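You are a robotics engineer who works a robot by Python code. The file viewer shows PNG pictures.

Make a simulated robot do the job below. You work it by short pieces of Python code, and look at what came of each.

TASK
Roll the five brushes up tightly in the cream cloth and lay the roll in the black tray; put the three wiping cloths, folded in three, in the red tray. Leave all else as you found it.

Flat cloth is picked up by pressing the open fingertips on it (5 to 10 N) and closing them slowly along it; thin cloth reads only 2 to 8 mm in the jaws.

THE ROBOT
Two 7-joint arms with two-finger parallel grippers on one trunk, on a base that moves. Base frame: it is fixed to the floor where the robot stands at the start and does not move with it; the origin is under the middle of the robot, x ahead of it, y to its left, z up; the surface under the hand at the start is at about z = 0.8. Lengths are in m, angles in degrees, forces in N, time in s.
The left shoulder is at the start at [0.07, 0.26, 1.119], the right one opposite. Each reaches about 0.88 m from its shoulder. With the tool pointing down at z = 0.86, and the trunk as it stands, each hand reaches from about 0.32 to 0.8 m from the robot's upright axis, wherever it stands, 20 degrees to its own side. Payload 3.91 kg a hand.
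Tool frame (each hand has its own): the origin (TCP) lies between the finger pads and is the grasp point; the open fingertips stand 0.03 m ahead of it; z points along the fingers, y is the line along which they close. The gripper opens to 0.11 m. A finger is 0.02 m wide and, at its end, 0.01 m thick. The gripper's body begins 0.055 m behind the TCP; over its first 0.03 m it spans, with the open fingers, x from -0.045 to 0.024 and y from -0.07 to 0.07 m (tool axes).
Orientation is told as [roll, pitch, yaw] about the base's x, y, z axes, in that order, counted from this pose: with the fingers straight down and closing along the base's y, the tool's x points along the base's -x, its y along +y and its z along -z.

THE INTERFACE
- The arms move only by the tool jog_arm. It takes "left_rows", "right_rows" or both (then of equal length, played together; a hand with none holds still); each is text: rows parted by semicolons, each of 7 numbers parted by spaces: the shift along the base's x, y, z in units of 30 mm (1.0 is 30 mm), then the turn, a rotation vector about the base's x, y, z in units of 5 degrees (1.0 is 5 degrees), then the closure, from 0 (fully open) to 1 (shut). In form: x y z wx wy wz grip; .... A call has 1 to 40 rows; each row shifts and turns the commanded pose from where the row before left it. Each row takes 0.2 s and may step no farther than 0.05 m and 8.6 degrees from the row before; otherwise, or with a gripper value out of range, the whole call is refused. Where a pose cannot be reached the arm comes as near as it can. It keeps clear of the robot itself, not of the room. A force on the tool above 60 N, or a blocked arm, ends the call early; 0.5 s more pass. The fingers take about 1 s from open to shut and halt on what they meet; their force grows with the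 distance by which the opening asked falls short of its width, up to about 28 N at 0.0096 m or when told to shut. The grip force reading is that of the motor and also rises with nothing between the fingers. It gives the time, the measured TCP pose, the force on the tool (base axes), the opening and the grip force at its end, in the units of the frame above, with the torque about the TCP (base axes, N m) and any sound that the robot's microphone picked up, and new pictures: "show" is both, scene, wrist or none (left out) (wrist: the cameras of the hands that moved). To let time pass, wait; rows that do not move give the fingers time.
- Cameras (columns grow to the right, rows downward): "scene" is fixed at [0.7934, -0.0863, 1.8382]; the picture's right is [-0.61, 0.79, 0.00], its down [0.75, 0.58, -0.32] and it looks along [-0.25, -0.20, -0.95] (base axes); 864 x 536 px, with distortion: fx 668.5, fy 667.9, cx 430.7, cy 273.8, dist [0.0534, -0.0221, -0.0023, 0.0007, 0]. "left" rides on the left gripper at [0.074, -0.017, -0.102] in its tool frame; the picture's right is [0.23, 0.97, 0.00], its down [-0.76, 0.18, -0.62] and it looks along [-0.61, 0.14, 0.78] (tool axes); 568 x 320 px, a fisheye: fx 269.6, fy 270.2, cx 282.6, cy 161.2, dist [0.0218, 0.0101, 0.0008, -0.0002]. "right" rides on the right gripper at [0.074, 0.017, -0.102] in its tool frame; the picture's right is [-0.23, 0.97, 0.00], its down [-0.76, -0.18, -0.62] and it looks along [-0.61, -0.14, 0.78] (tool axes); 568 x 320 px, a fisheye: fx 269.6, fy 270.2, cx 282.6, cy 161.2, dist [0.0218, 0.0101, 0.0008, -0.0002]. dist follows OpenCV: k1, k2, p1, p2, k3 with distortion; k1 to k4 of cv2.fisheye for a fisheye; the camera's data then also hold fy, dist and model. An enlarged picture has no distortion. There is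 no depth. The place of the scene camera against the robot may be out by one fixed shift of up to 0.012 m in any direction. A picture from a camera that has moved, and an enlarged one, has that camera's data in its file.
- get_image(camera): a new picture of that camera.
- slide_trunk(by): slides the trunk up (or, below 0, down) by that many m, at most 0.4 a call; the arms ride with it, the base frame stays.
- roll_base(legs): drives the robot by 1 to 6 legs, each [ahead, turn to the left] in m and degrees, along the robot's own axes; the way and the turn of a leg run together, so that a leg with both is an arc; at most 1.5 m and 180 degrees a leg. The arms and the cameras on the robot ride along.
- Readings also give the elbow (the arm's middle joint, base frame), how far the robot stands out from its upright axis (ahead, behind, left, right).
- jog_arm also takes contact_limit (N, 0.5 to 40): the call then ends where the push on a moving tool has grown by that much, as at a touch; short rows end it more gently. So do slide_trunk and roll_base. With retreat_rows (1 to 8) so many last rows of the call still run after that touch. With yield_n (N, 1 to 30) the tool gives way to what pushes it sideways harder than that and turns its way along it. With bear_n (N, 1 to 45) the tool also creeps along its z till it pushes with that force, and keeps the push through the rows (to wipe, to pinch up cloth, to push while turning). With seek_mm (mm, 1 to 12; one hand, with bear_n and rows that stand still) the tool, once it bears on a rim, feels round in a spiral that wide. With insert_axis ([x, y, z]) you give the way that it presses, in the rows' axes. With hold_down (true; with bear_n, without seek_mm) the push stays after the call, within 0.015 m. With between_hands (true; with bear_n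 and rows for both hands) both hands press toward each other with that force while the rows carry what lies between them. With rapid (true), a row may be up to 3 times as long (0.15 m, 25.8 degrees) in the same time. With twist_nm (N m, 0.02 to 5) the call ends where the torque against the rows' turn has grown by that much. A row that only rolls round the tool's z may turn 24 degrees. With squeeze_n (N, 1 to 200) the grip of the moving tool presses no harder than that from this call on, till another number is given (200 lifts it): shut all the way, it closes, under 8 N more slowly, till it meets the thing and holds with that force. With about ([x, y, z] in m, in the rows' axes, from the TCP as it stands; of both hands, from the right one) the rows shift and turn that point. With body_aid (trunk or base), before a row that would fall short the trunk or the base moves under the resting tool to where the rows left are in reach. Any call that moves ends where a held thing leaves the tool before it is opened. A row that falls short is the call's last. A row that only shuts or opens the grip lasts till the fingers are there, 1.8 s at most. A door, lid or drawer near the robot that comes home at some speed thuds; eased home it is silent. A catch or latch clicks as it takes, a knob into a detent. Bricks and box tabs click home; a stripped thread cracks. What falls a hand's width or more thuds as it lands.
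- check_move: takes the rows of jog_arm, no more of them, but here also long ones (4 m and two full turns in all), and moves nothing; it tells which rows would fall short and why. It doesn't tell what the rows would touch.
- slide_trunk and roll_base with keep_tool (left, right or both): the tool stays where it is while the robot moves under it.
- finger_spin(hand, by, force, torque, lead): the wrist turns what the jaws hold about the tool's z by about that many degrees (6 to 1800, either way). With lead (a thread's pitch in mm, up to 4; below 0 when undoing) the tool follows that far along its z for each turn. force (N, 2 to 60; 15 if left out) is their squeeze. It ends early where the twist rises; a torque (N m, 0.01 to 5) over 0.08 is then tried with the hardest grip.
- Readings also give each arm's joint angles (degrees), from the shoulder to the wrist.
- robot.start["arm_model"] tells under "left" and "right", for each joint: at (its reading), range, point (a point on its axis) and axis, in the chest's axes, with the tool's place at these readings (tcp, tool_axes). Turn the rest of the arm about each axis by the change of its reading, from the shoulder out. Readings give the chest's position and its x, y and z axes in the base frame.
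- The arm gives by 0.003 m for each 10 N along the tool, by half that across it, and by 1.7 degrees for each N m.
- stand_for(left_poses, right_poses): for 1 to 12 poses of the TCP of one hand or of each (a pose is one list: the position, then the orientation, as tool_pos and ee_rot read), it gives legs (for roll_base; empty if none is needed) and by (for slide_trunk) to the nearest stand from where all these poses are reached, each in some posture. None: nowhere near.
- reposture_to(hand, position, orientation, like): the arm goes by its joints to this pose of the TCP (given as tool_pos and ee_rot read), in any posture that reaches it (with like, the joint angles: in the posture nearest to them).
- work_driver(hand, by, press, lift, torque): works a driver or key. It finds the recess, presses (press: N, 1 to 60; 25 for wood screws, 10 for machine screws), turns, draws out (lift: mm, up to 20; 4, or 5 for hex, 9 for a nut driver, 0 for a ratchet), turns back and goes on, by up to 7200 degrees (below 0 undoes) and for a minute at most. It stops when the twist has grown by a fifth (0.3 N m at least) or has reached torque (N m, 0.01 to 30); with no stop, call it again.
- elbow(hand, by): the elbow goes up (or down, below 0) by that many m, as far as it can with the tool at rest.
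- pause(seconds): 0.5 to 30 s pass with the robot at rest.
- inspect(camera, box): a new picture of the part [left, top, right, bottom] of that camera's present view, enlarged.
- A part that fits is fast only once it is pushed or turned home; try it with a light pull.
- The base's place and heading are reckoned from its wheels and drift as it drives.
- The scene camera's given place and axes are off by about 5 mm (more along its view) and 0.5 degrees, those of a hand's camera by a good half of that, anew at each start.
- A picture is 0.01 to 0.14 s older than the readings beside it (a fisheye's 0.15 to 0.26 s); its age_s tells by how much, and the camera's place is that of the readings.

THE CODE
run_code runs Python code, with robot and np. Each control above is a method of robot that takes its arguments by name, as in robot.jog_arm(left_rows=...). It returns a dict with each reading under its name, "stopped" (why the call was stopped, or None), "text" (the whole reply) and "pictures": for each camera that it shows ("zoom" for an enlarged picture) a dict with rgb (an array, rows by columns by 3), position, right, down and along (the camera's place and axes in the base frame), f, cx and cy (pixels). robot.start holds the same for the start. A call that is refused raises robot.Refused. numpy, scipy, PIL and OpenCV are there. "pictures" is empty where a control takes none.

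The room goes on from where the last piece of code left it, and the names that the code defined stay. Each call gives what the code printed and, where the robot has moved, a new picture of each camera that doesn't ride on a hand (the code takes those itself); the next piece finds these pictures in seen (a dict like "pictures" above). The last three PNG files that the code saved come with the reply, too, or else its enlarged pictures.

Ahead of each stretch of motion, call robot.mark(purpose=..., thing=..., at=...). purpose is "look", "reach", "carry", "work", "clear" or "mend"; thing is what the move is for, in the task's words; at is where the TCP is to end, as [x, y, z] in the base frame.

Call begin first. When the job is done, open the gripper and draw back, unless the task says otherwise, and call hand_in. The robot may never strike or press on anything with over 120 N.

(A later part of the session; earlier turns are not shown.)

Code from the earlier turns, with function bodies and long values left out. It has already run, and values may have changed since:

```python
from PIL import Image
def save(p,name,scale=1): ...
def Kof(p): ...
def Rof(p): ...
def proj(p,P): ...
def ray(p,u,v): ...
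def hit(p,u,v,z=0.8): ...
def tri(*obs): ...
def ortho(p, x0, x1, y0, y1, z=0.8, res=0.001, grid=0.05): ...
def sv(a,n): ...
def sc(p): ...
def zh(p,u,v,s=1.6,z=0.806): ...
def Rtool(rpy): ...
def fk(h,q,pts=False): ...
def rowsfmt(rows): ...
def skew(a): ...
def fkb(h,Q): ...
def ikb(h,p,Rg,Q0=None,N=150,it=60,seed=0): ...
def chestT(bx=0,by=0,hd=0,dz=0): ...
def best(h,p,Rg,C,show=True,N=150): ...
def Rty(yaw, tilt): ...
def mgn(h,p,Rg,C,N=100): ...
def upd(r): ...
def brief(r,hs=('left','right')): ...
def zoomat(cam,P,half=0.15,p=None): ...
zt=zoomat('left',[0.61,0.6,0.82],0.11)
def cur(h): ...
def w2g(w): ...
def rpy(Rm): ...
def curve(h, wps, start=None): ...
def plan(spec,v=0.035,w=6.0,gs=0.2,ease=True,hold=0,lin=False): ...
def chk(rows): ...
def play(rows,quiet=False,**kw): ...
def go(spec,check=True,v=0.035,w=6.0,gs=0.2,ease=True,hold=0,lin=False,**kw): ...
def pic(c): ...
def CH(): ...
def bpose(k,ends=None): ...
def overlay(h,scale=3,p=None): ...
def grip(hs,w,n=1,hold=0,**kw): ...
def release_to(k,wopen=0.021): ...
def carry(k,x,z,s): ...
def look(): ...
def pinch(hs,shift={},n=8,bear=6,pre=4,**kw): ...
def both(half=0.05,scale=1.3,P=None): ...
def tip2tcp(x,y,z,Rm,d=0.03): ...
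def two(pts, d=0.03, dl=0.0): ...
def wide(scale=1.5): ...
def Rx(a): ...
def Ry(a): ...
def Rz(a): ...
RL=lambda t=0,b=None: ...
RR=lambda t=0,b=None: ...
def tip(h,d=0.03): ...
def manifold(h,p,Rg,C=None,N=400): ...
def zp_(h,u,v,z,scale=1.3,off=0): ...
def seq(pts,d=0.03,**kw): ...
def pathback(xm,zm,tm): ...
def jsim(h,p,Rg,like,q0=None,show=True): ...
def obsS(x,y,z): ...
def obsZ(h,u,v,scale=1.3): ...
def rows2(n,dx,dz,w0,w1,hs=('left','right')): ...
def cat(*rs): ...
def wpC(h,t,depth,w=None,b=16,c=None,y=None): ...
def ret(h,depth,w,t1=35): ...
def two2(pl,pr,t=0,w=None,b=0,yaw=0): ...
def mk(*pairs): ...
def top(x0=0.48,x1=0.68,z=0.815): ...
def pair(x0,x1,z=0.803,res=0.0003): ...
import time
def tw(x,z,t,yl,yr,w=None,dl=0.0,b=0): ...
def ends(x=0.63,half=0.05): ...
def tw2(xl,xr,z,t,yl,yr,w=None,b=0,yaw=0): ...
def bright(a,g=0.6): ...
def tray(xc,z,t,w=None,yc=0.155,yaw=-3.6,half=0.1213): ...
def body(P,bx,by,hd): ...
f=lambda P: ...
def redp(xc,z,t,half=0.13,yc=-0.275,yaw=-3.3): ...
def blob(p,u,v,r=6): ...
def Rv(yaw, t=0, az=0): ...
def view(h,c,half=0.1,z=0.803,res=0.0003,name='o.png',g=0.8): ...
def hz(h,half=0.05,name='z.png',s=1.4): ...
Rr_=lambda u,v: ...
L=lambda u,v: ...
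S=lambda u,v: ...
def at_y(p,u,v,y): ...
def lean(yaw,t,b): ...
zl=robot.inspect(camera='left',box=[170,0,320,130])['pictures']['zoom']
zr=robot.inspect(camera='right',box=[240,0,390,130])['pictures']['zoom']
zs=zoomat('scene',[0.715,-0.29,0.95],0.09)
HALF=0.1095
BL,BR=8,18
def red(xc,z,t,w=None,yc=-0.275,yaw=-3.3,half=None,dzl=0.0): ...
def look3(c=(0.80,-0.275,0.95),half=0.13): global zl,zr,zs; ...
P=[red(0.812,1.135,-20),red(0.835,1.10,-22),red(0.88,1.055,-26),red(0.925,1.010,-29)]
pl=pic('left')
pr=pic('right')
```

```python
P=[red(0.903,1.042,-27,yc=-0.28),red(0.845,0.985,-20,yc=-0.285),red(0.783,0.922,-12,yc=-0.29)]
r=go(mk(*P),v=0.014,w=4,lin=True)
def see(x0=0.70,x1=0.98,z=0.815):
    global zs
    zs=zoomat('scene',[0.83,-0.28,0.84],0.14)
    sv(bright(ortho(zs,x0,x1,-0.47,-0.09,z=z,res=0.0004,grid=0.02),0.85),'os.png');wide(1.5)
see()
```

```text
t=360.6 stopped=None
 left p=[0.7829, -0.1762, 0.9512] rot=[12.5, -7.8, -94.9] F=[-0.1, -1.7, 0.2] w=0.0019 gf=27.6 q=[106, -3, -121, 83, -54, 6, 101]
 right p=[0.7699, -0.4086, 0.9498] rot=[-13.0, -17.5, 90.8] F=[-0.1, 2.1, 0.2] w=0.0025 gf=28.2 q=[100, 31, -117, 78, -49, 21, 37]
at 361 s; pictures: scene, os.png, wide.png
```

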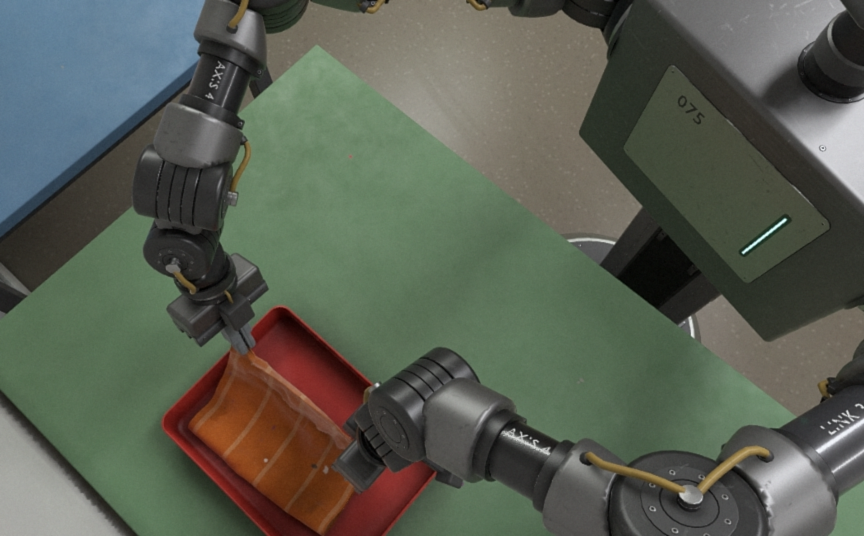

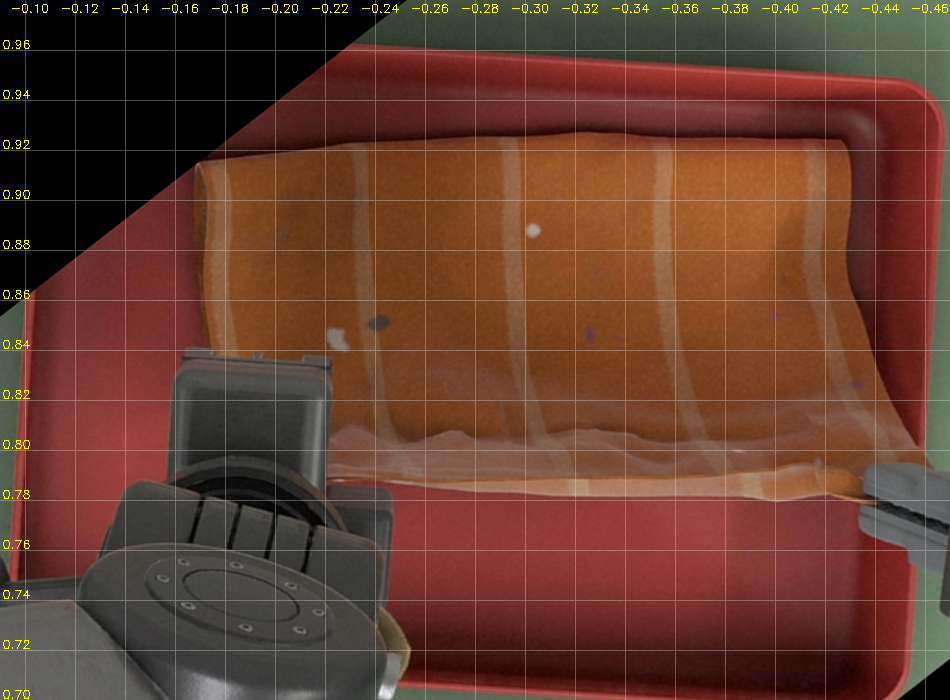

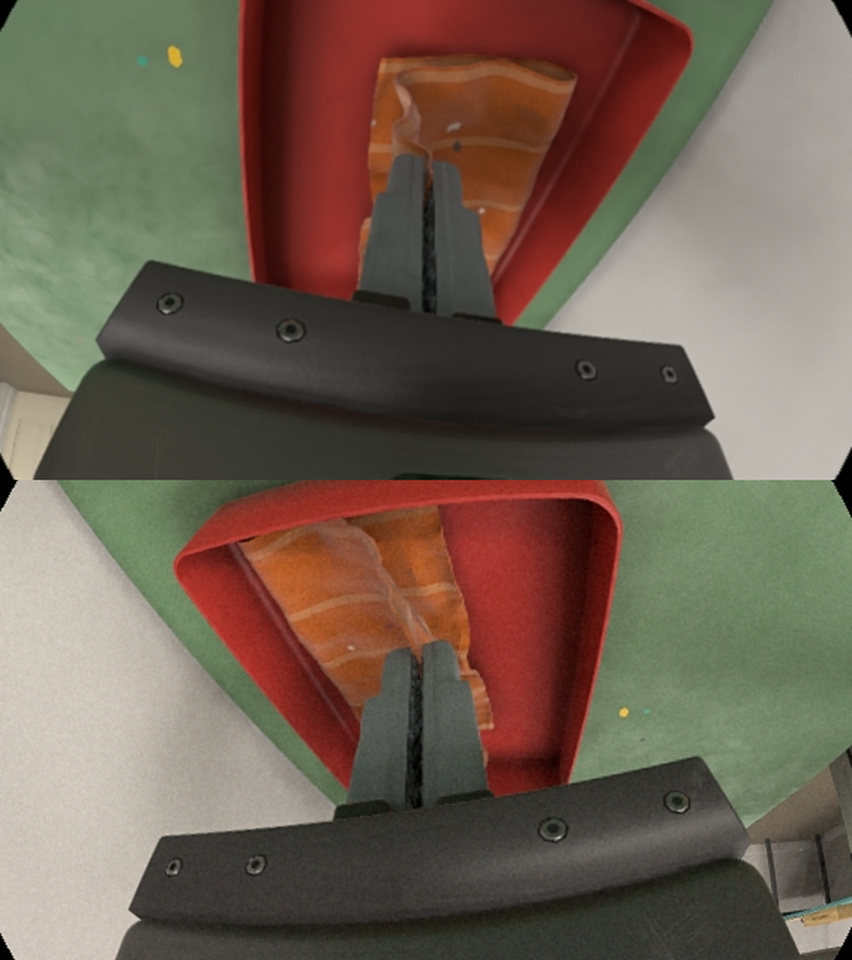

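```python
P=[red(0.754,0.924,-9,yc=-0.288),red(0.775,0.905,-11,yc=-0.29)]
r=go(mk(*P),v=0.010,w=4)
see()
```

```text
t=362.9 stopped=None
 left p=[0.7762, -0.176, 0.9341] rot=[10.9, -8.1, -94.7] F=[-0.3, -1.7, -0.2] w=0.0019 gf=28.6 q=[104, -3, -121, 82, -54, 6, 101]
 right p=[0.7626, -0.4078, 0.9336] rot=[-11.3, -17.4, 90.0] F=[0.3, 1.5, 0.2] w=0.0025 gf=28.1 q=[100, 31, -119, 78, -48, 21, 38]
at 363 s; pictures: scene, os.png, wide.png
```

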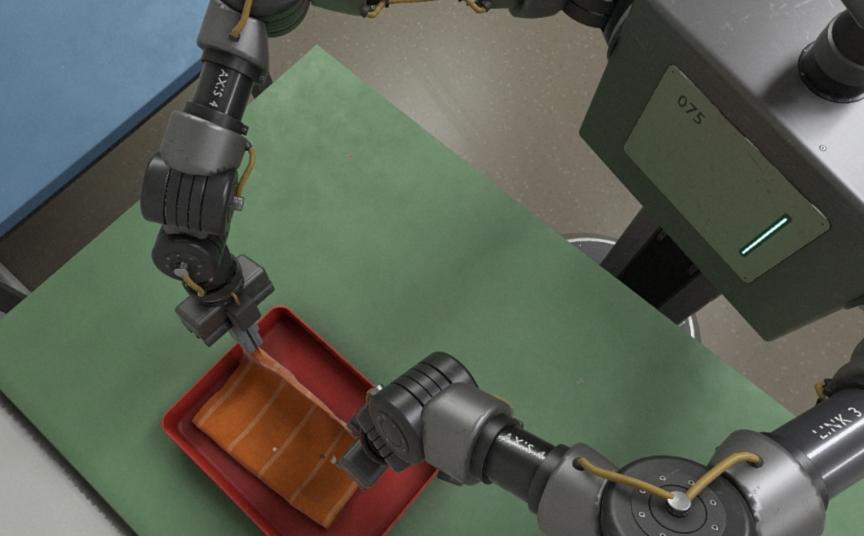

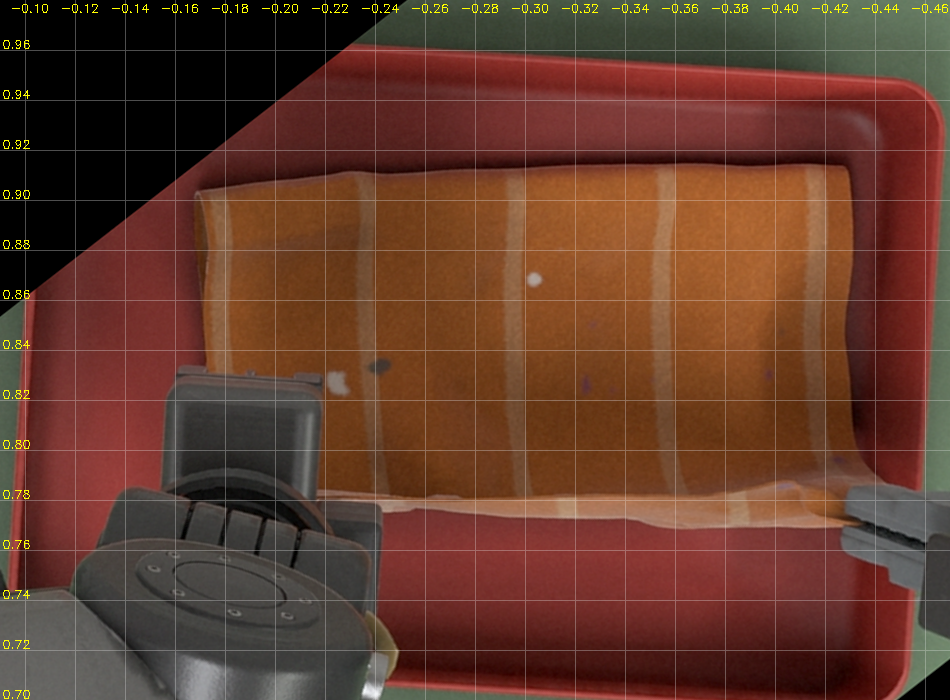

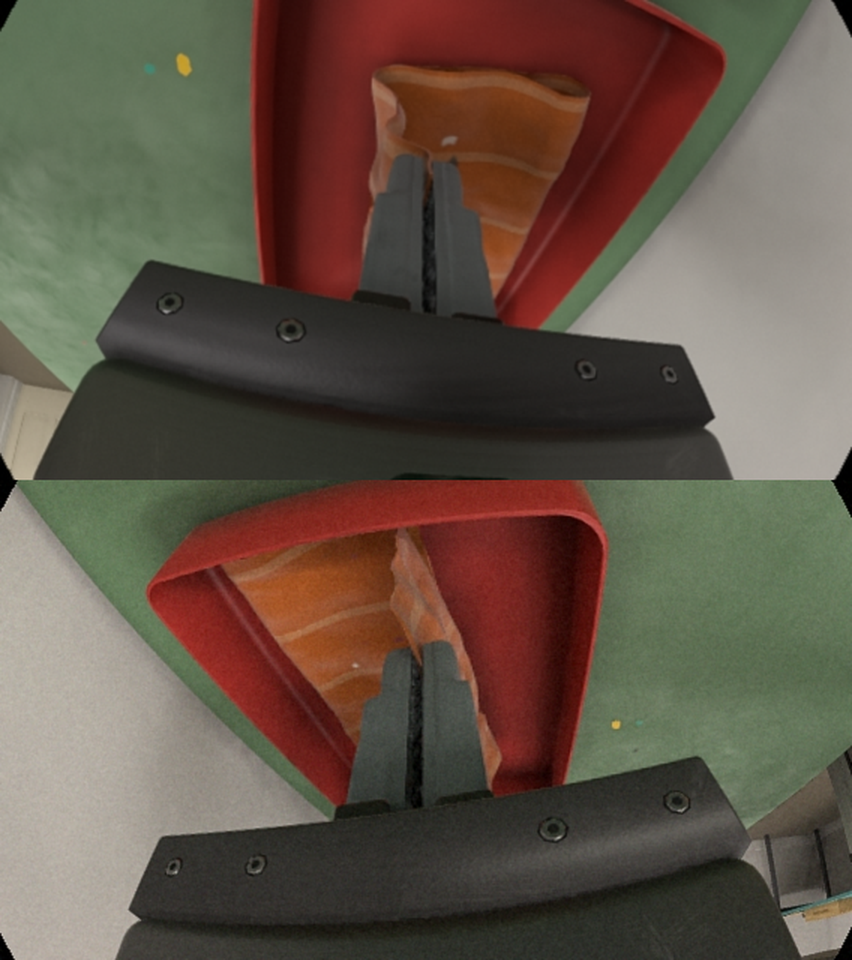

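```python
P=[red(0.825,0.893,-14,yc=-0.29,yaw=-2),red(0.866,0.862,-17,yc=-0.29,yaw=-1),red(0.886,0.833,-19,yc=-0.29,yaw=0)]
r=go(mk(*P),v=0.012,w=4)
see()
```

```text
t=366.4 stopped=None
 left p=[0.8763, -0.1764, 0.8614] rot=[19.0, -7.3, -92.9] F=[-0.2, -1.8, 0.0] w=0.0019 gf=28.3 q=[92, -7, -128, 57, -49, 3, 87]
 right p=[0.8764, -0.4092, 0.8599] rot=[-20.0, -17.3, 95.9] F=[-0.1, 1.7, 0.5] w=0.0025 gf=27.6 q=[85, 11, -126, 33, -36, 38, 26]
at 366 s; pictures: scene, os.png, wide.png
```

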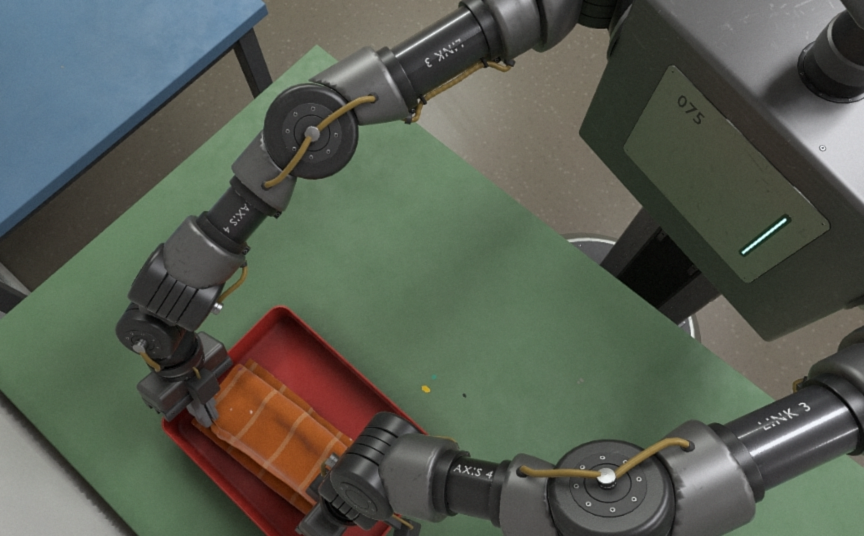

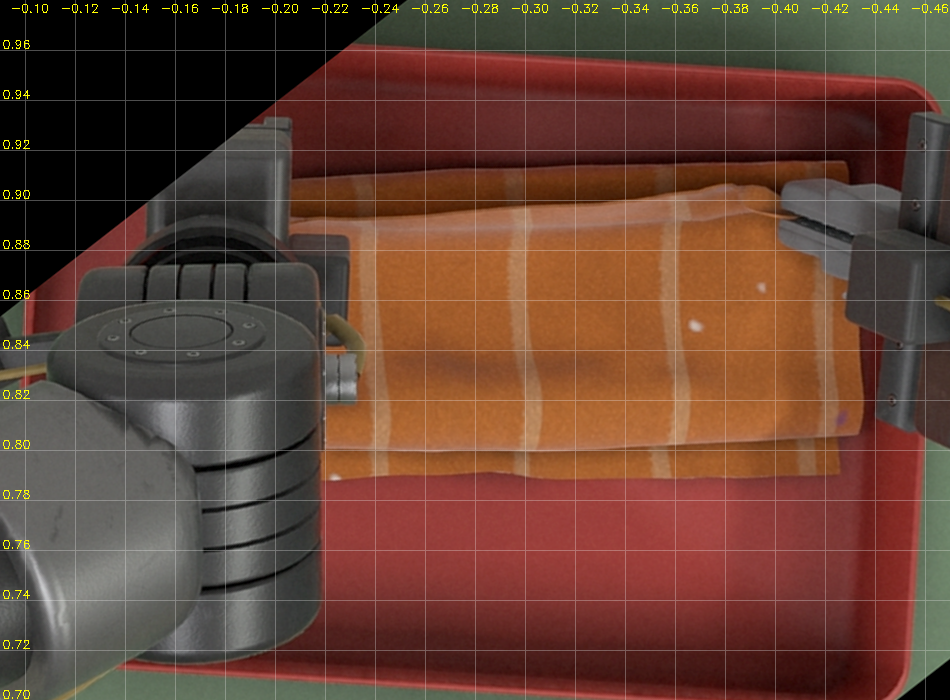

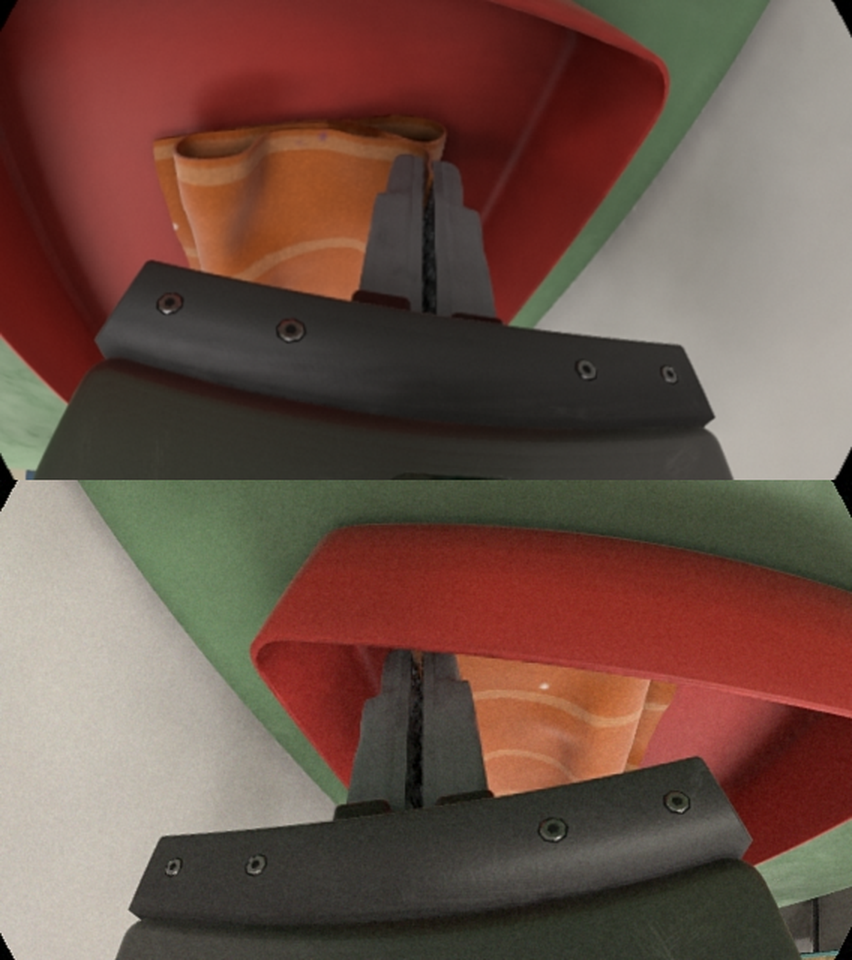

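```python
robot.mark(purpose='clear',thing='orange wiping cloth in the red tray',at=[0.85,-0.17,0.98])
r=play(cat(rows2(1,0.003,0,0.016,0.016),rows2(3,0,0,0.016,0.016)),quiet=True)
P=[red(0.899,0.845,-20,0.016,yc=-0.29,yaw=0,half=0.108),red(0.897,0.885,-21,0.02,yc=-0.288,yaw=0,half=0.108),red(0.84,0.96,-18,0.03,yc=-0.28,yaw=0,half=0.13)]
r=go(mk(*P),v=0.022,w=4)
see()
```

```text
t=369.8 stopped=None
 left p=[0.8308, -0.1455, 0.9885] rot=[18.5, -7.5, -92.4] F=[-0.1, -0.2, 0.3] w=0.0288 gf=0.0 q=[107, 2, -117, 82, -61, 1, 97]
 right p=[0.831, -0.419, 0.9877] rot=[-19.1, -16.8, 96.3] F=[-0.1, 0.0, -0.1] w=0.0295 gf=0.0 q=[102, 24, -120, 63, -46, 29, 29]
at 370 s; pictures: scene, os.png, wide.png
```

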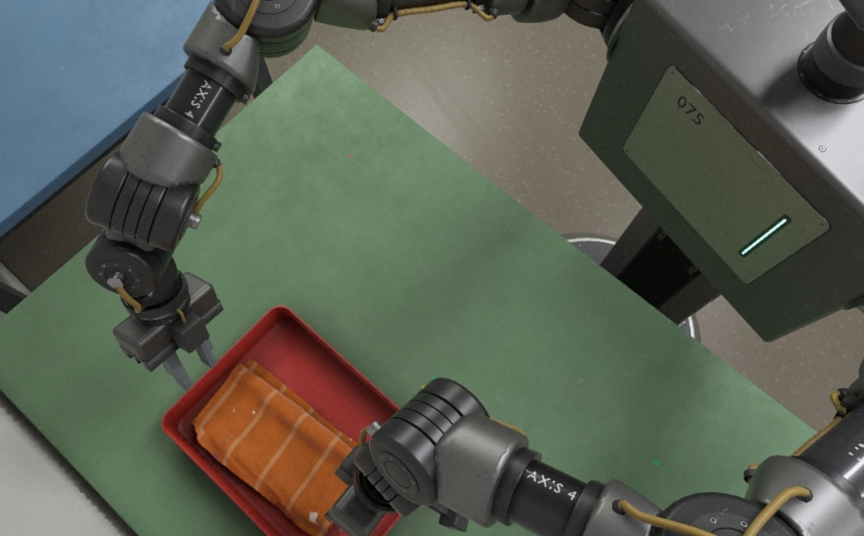

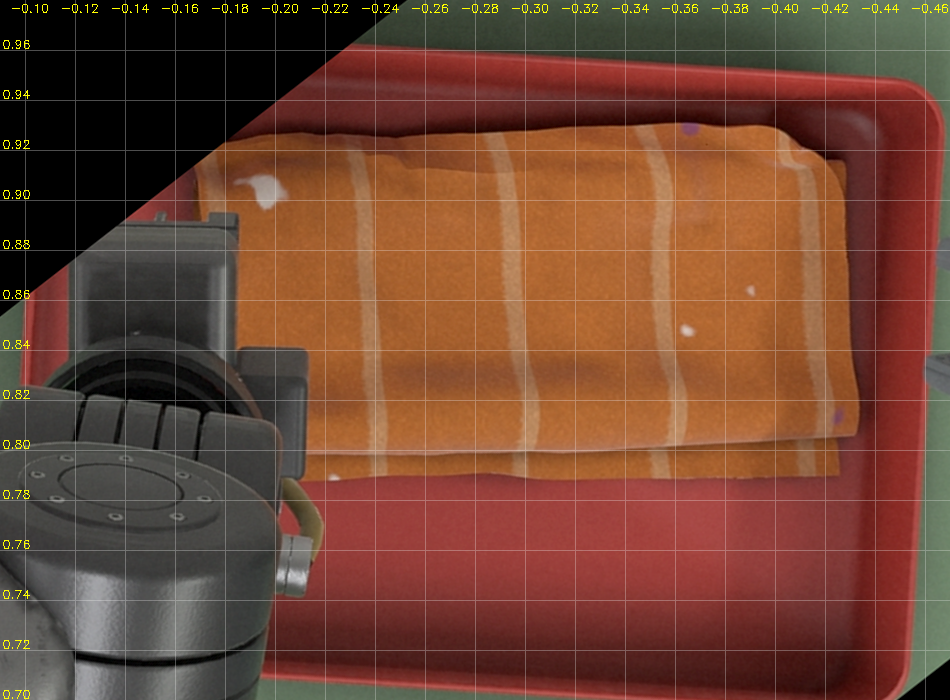

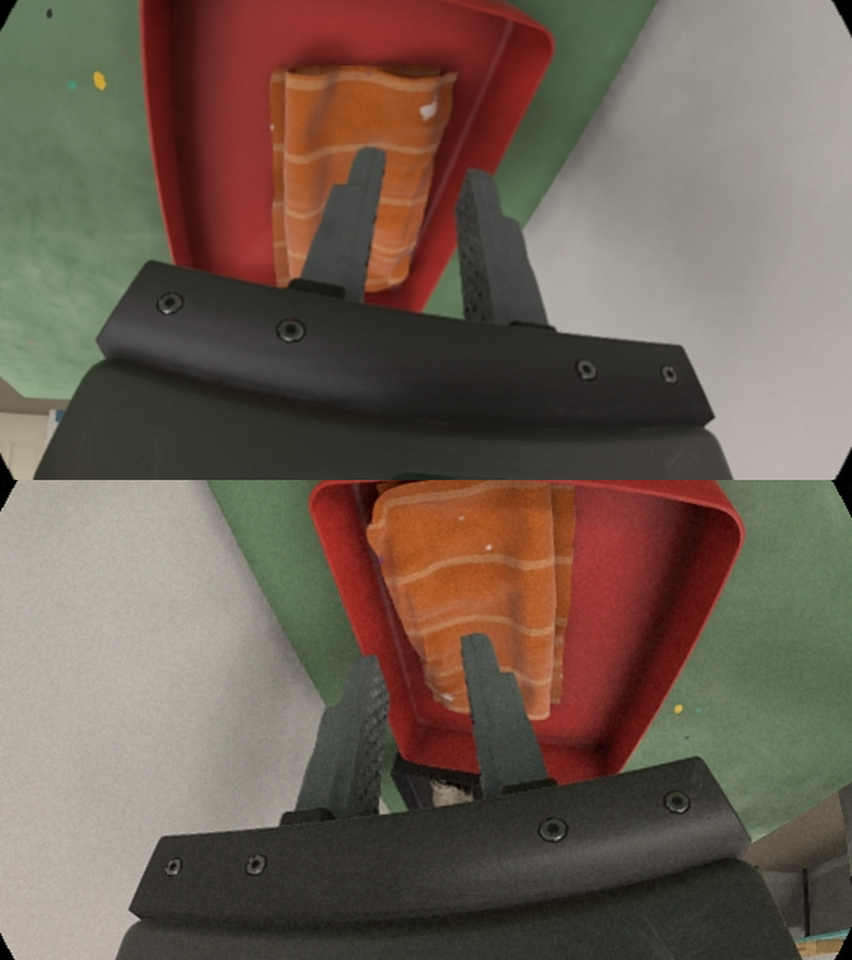

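```python
Rw=lean(90,0,55)
spec={'left':[([0.79,0.14,1.0],Rv(-65,-8),0.036),([0.70,0.42,0.99],Rv(-25,0),0.036),([0.555,0.555,0.96],Rv(5),0.036)],
      'right':[([0.76,-0.42,1.0],lean(90,-12,30),0.036),([0.69,-0.42,1.0],lean(90,-5,44),0.04),(tip2tcp(0.63,-0.385,0.98,Rw),Rw,0.04)]}
print(chk(plan(spec,v=0.045)))
print(best('left',np.array([0.555,0.555,0.96]),Rv(5),CH(),N=100),best('left',np.array([0.52,0.58,0.84]),Rv(5),CH(),N=100))
```

```text
left hand would fall short: row 14, 15, 16, 17, 18, 19, 20 (row 14: joint 3, 5 at its end (1 is at the shoulder); short by 0.029 m and 4.0 degrees; another posture of the arm reaches the last pose; with body_aid the robot looks for a place from which the rows are in reach)
(21, [50, 121, -75, 123, -62, 5, 118], [0.35, 0.59, 1.33]) (31, [69, 116, -110, 113, -50, -6, 106], [0.34, 0.61, 1.26])
at 370 s; pictures: scene
```

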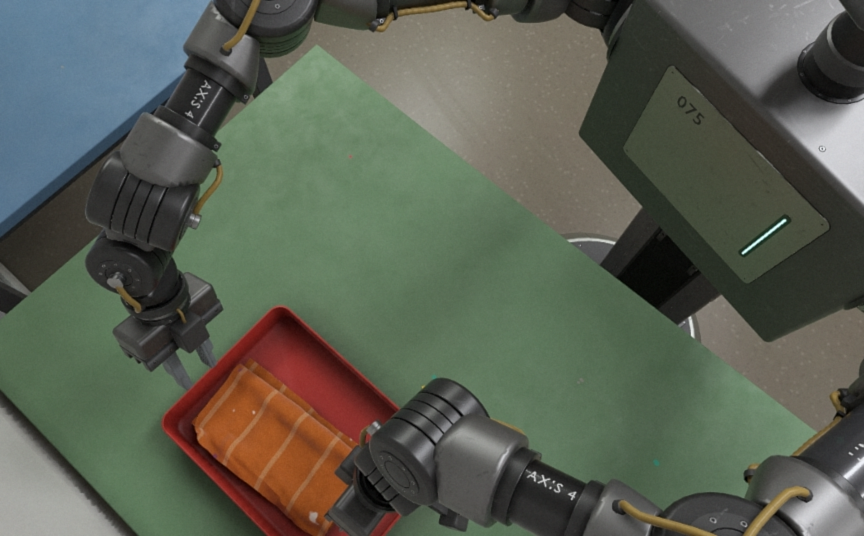

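```python
for nm,wps in{'wide':[([0.82,0.14,0.98],Rv(-65,-8),0.036),([0.77,0.46,0.96],Rv(-25,0),0.036),([0.58,0.58,0.93],Rv(5),0.036)],
 'low':[([0.80,0.14,0.94],Rv(-65,-8),0.036),([0.72,0.44,0.92],Rv(-25,0),0.036),([0.55,0.57,0.91],Rv(5),0.036)],
 'lean':[([0.80,0.14,0.98],Rv(-65,-10),0.036),([0.74,0.45,0.96],Rv(-25,-15,20),0.036),([0.56,0.58,0.94],Rv(5,-15,50),0.036)],
 'yaw':[([0.80,0.14,0.98],Rv(-85,-8),0.036),([0.74,0.45,0.96],Rv(-70,0),0.036),([0.56,0.58,0.94],Rv(-60),0.036)]}.items():
    print(nm,chk(plan({'left':wps},v=0.045))[:200])
print(jsim('left',np.array([0.555,0.555,0.96]),Rv(5),[60,110,-85,123,-55,0,110]))
```

```text
wide left hand would fall short: row 17, 18, 19, 20, 21, 22 (row 17: joint 3, 5 at its end (1 is at the shoulder); short by 0.013 m and 2.0 degrees; another posture of the arm reaches the last pose; with b
low every row is in reach
lean left hand would fall short: row 15, 16, 17, 18, 19, 20, 21 (row 15: joint 5 at its end (1 is at the shoulder); short by 0.017 m and 3.0 degrees; another posture of the arm reaches the last pose; with 
yaw left hand would fall short: row 16, 17, 18, 19, 20, 21 (row 16: joint 3, 5 at its end (1 is at the shoulder); short by 0.034 m and 2.0 degrees; another posture of the arm reaches the last pose; with b
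left [ 58. 120. -78. 123. -69.   5. 117.]
   [ 0.84  -0.149  0.96 ] [ 18.  -7. -92.]
   [ 0.849 -0.066  0.924] [  8. -11. -79.]
   [0.845 0.023 0.891] [ -1. -13. -66.]
   [0.827 0.117 0.864] [ -8. -12. -52.]
   [0.797 0.214 0.847] [-13.  -9. -39.]
   [0.752 0.311 0.842] [-14.  -6. -27.]
   [0.695 0.404 0.853] [-12.  -3. -15.]
   [0.628 0.487 0.882] [-7. -1. -5.]
   [0.555 0.555 0.93 ] [-0.  0.  5.]
[ 58.26116022 119.96576362 -77.54603908 122.63608202 -68.692088
   4.57506844 117.48777328]
at 370 s; pictures: scene
```

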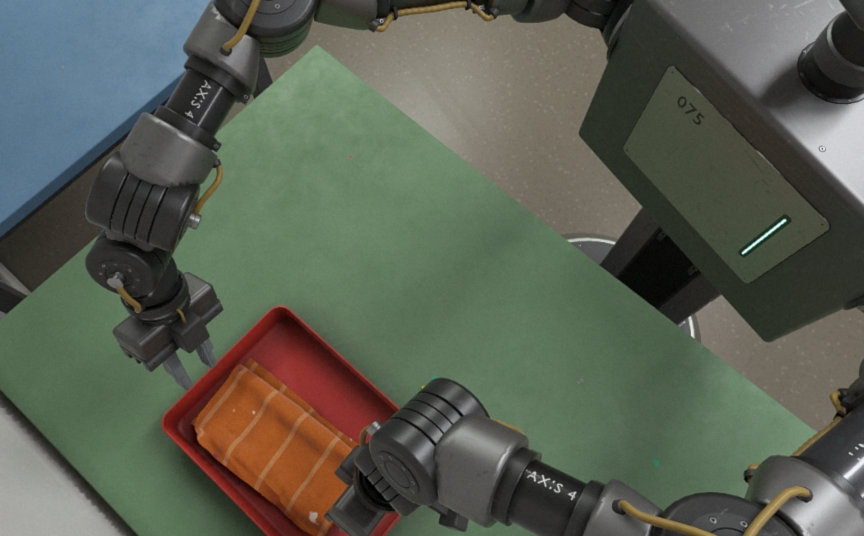

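```python
spec['left']=[([0.80,0.14,0.945],Rv(-65,-8),0.036),([0.715,0.43,0.925],Rv(-25,0),0.036),([0.54,0.56,0.92],Rv(5),0.036)]
robot.mark(purpose='reach',thing='teal wiping cloth, corner',at=[0.52,0.58,0.85])
r=go(spec,v=0.045,w=7)
save(pic('left'),'w.png',2); pt1=view('left',[0.60,0.60],half=0.14,z=0.82,res=0.0004)
```

```text
Traceback (most recent call last):
  File "code144", line 3, in <module>
    r=go(spec,v=0.045,w=7)
  File "code12", line 50, in go
    if 'every row is in reach' not in t or 'fall short' in t: raise RuntimeError(t)
                                                              ^^^^^^^^^^^^^^^^^^^^^
RuntimeError: left hand would fall short: row 15, 16, 17, 18, 19, 20 (row 15: joint 3, 5 at its end (1 is at the shoulder); short by 0.012 m and 2.0 degrees; another posture of the arm reaches the last pose; with body_aid the robot looks for a place from which the rows are in reach)
at 370 s; pictures: scene
```

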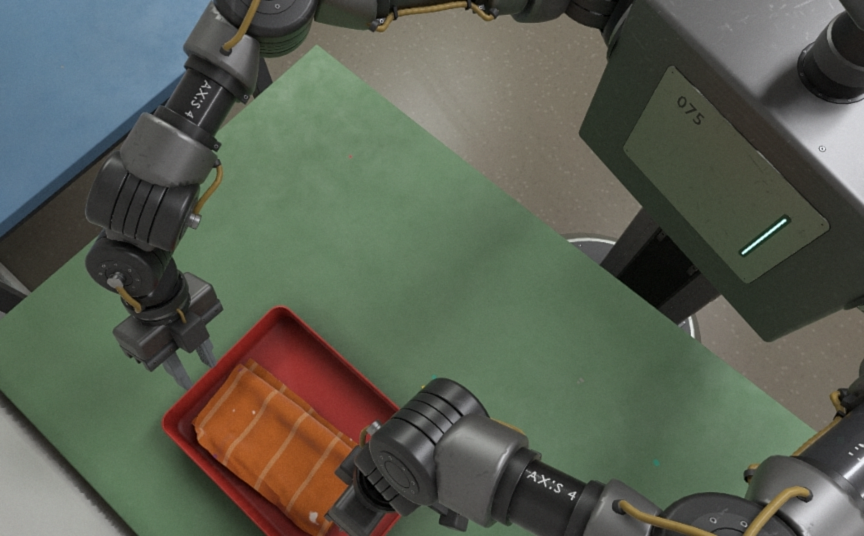

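```python
for b in(10,20,30):
  for z in(0.93,0.96):
    wps=[([0.80,0.14,0.96],Rv(-65,b*0.6,90),0.036),([0.715,0.44,z],Rv(-25,b,125),0.036),([0.535,0.565,z],Rv(5,b*0.5,150),0.036)]
    print(b,z,chk(plan({'left':wps+[([0.52,0.58,0.85],Rv(5),0.036)]},v=0.045,w=7))[:140])
```

```text
10 0.93 every row is in reach
10 0.96 every row is in reach
20 0.93 every row is in reach
20 0.96 every row is in reach
30 0.93 every row is in reach
30 0.96 every row is in reach
at 370 s; pictures: scene
```

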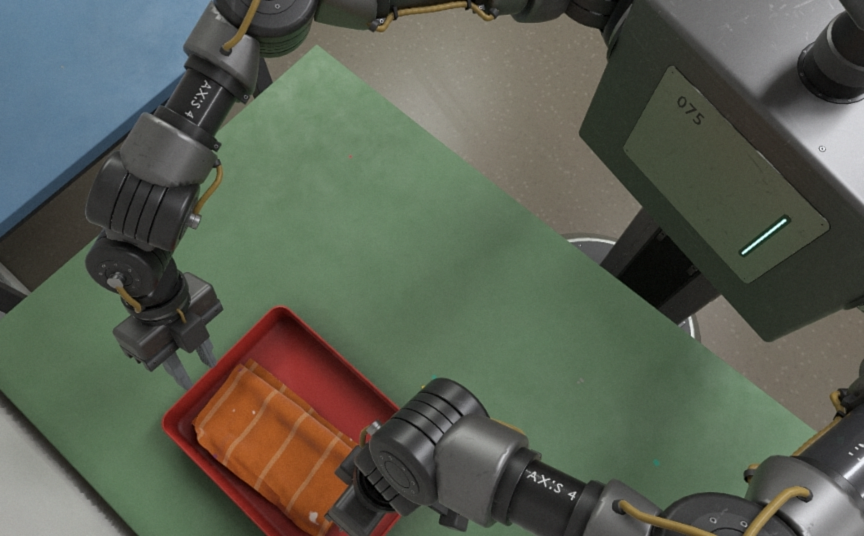

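```python
spec['left']=[([0.80,0.14,0.96],Rv(-65,12,90),0.036),([0.715,0.44,0.95],Rv(-25,20,125),0.036),([0.535,0.565,0.945],Rv(5,8,150),0.036)]
robot.mark(purpose='reach',thing='teal wiping cloth, corner',at=[0.52,0.58,0.85])
r=go(spec,v=0.045,w=7)
save(pic('left'),'w.png',2); pt1=view('left',[0.60,0.60],half=0.14,z=0.82,res=0.0004)
```

```text
t=374.2 stopped=None
 left p=[0.5349, 0.5656, 0.9456] rot=[-4.8, -6.7, 5.2] F=[-0.5, -0.2, 0.3] w=0.035 gf=0.2 q=[77, 127, -90, 121, -69, 4, 107]
 right p=[0.6303, -0.4101, 0.9968] rot=[0.5, -55.1, 89.6] F=[0.0, 0.0, -0.2] w=0.0384 gf=0.0 q=[95, 52, -109, 88, -49, 54, 33]
at 374 s; pictures: scene, w.png, o.png
```

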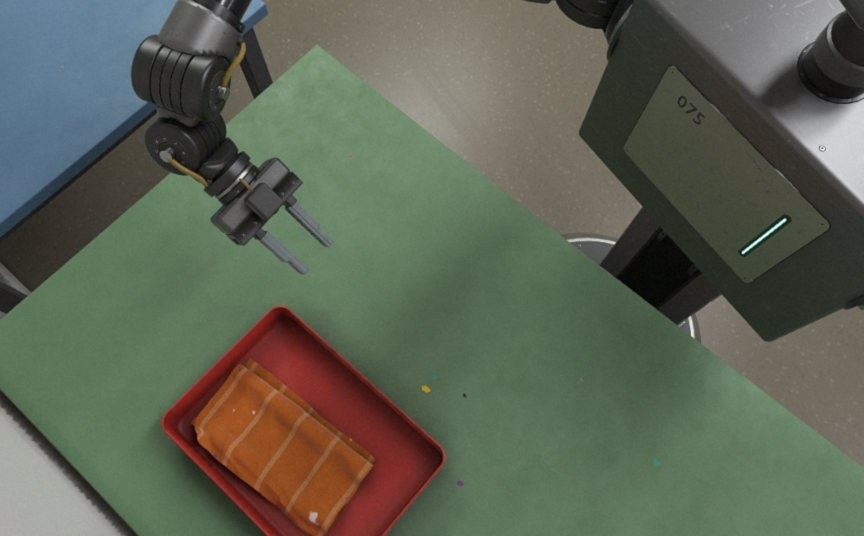

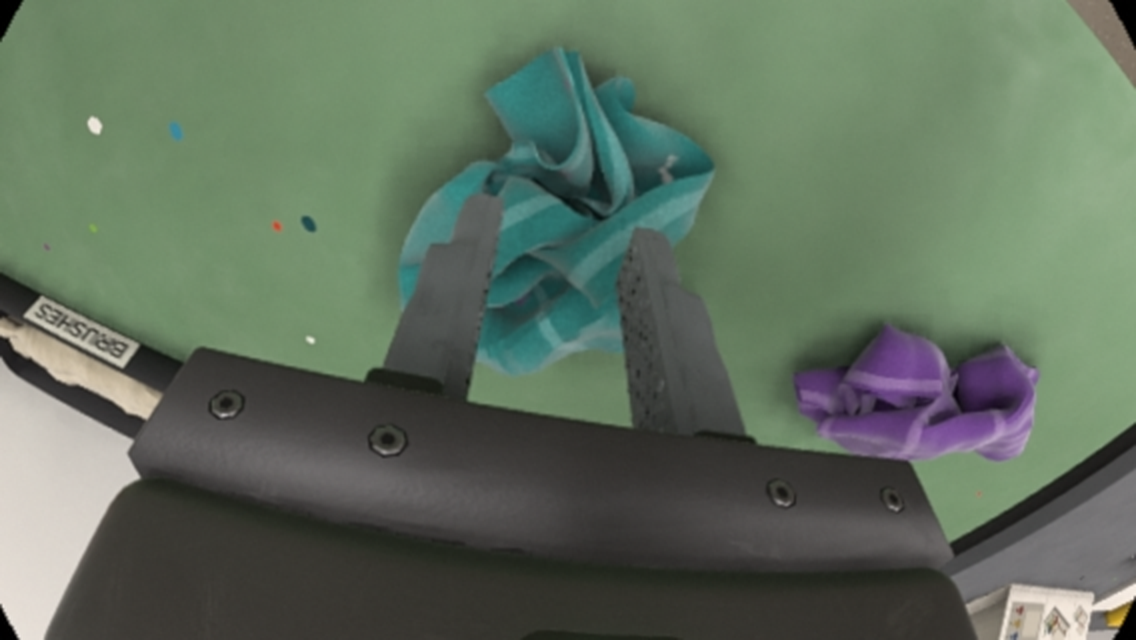

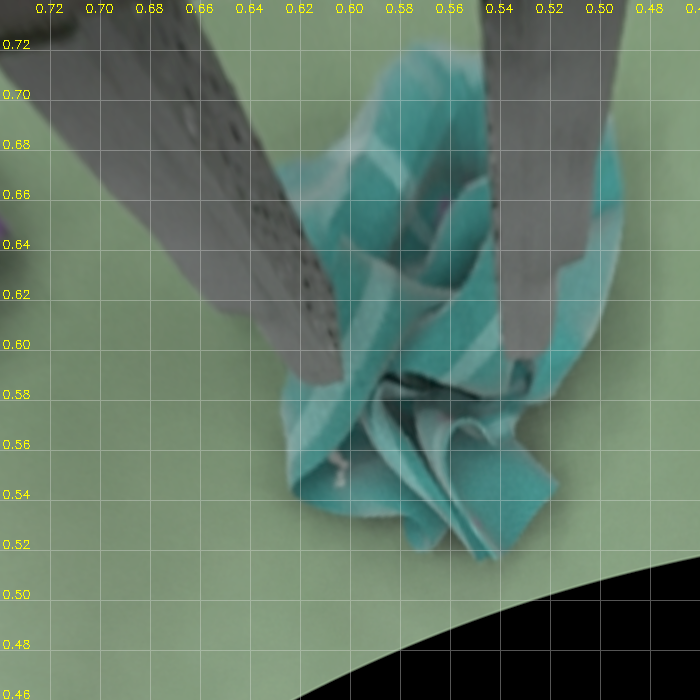

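```python
zl=robot.inspect(camera='left',box=[225,5,365,125])['pictures']['zoom'];Image.fromarray(bright(zl['rgb'],0.75)).resize((1136,1136),Image.LANCZOS).save('z.png')
zp2=robot.inspect(camera='left',box=[385,140,535,250])['pictures']['zoom'];Image.fromarray(bright(zp2['rgb'],0.75)).resize((1136,1136),Image.LANCZOS).save('zp2.png')
for z in(0.81,0.83,0.85,0.87):
    P=hit(zt,511/1.6,302/1.6,z);print(z,P.round(3),(proj(zl,[P])[0]*2).round())
```

```text
0.81 [0.514 0.571 0.81 ] [710. 319.]
0.83 [0.516 0.549 0.83 ] [497. 325.]
0.85 [0.518 0.527 0.85 ] [247. 332.]
0.87 [0.521 0.505 0.87 ] [-51. 341.]
at 374 s; pictures: z.png, zp2.png
```

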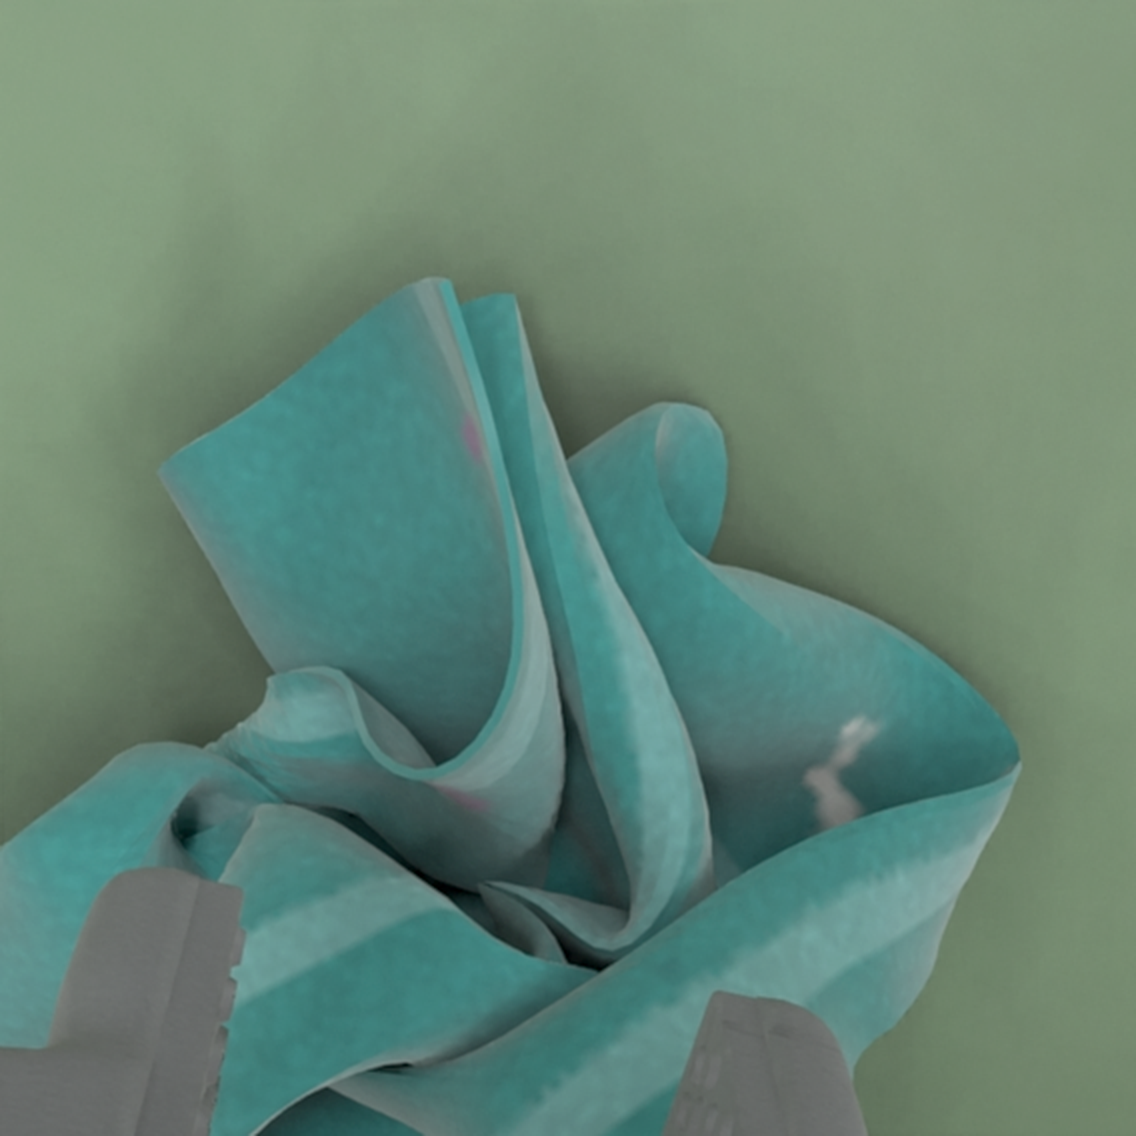

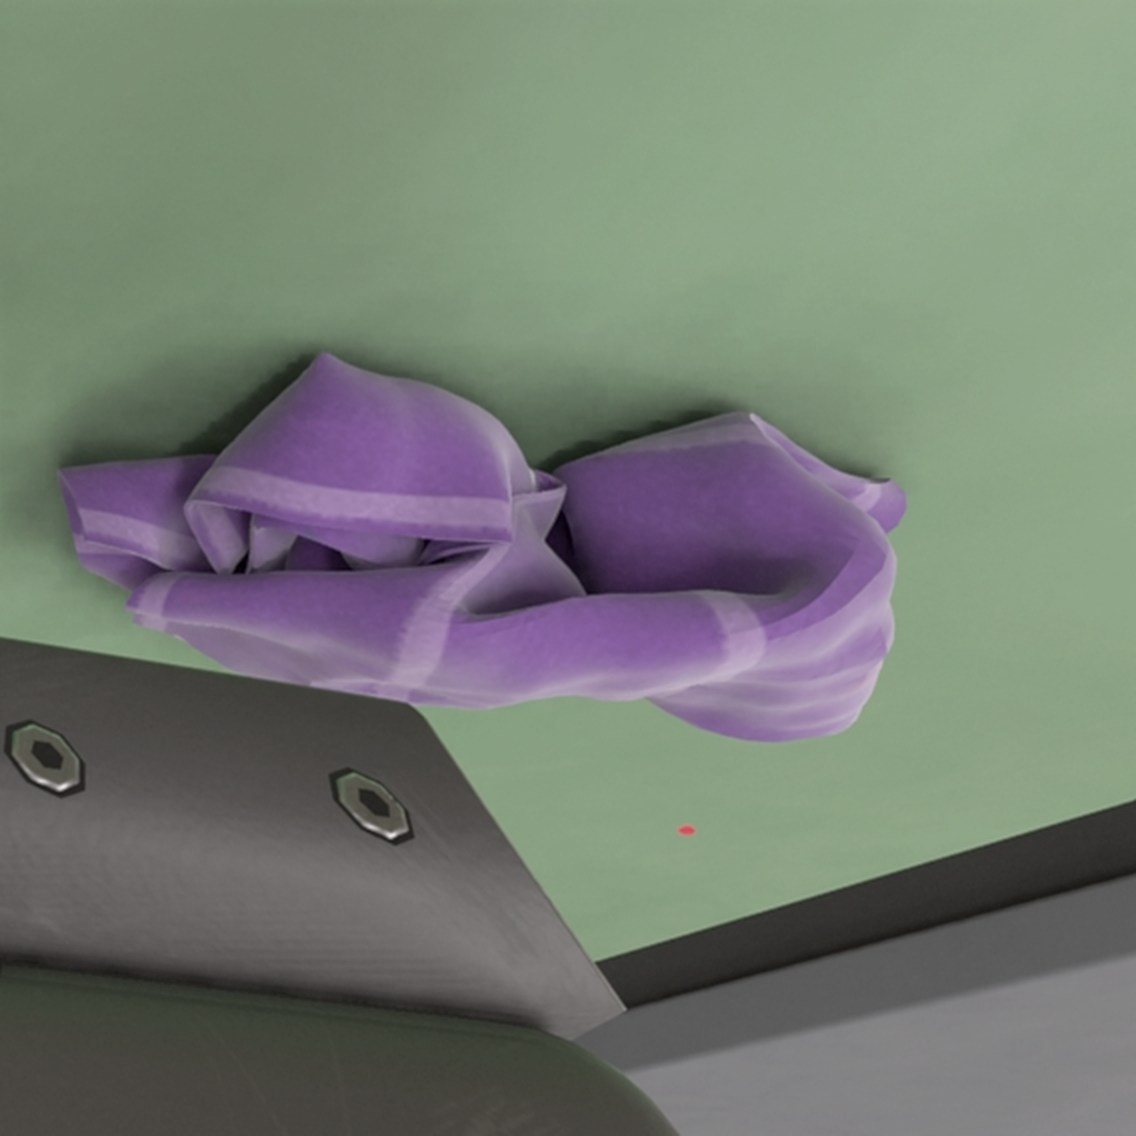

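```python
L=lambda u,v:(zl,u/2,v/2);T=lambda u,v:(zt,u/1.6,v/1.6)
for nm,a,b in[('K',(450,280),(511,302)),('pink',(472,438),(480,343)),('low',(160,470),(317,378)),('pleat a',(515,295),(517,402)),('pleat b',(515,295),(545,432)),('third',(690,405),(545,432)),('left',(1020,765),(560,515)),('pink2',(465,800),(425,447))]:
    X,e=tri(L(*a),T(*b));print(nm,X.round(3),e)
print(zl['position'])
# hem along the top
for a,b in[((490,430),(514,345)),((518,600),(505,395)),((500,710),(480,422))]:
    X,e=tri(L(*a),T(*b));print('hem',X.round(3),e)
```

```text
K [0.515 0.544 0.833] [0.002, 0.002]
pink [0.529 0.551 0.829] [0.0017, 0.0017]
low [0.554 0.517 0.809] [0.0024, 0.0024]
pleat a [0.528 0.555 0.848] [0.0202, 0.0202]
pleat b [0.53  0.557 0.863] [0.0262, 0.0262]
third [0.533 0.576 0.848] [0.022, 0.022]
left [0.561 0.632 0.832] [0.0211, 0.0211]
pink2 [0.568 0.563 0.833] [0.0013, 0.0013]
[0.4516 0.5486 1.0409]
hem [0.526 0.553 0.839] [0.0034, 0.0034]
hem [0.541 0.561 0.843] [0.0046, 0.0046]
hem [0.553 0.563 0.842] [0.0035, 0.0035]
at 374 s; pictures: none, as the robot has not moved
```

```python
def Raxes(a,y):
    a=np.array(a,float);a/=np.linalg.norm(a);y=np.array(y,float);y-=a*(a@y);y/=np.linalg.norm(y);return np.c_[np.cross(y,a),y,a]
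Rk=Raxes([0.5,-0.33,-0.80],[-0.3,0.8,-0.5]);K=np.array([0.5145,0.544,0.833])
pre=K+Rk@np.array([-0.004,-0.004,-0.06])
zl1=zl
r=go({'left':[(pre,Rk,0.022)]},v=0.02,w=6)
zl=zoomat('left',K+[0.01,0,-0.005],0.035);Image.fromarray(bright(zl['rgb'],0.75)).resize((1136,1136),Image.LANCZOS).save('z.png');print(proj(zl,[K])*2)
```

```text
t=376.5 stopped=None
 left p=[0.4892, 0.5618, 0.884] rot=[-32.7, -17.4, 31.5] F=[-0.3, -0.2, 0.2] w=0.0208 gf=0.1 q=[94, 145, -113, 111, -49, 18, 100]
[[517.62589218 664.96455362]]
at 377 s; pictures: scene, z.png
```

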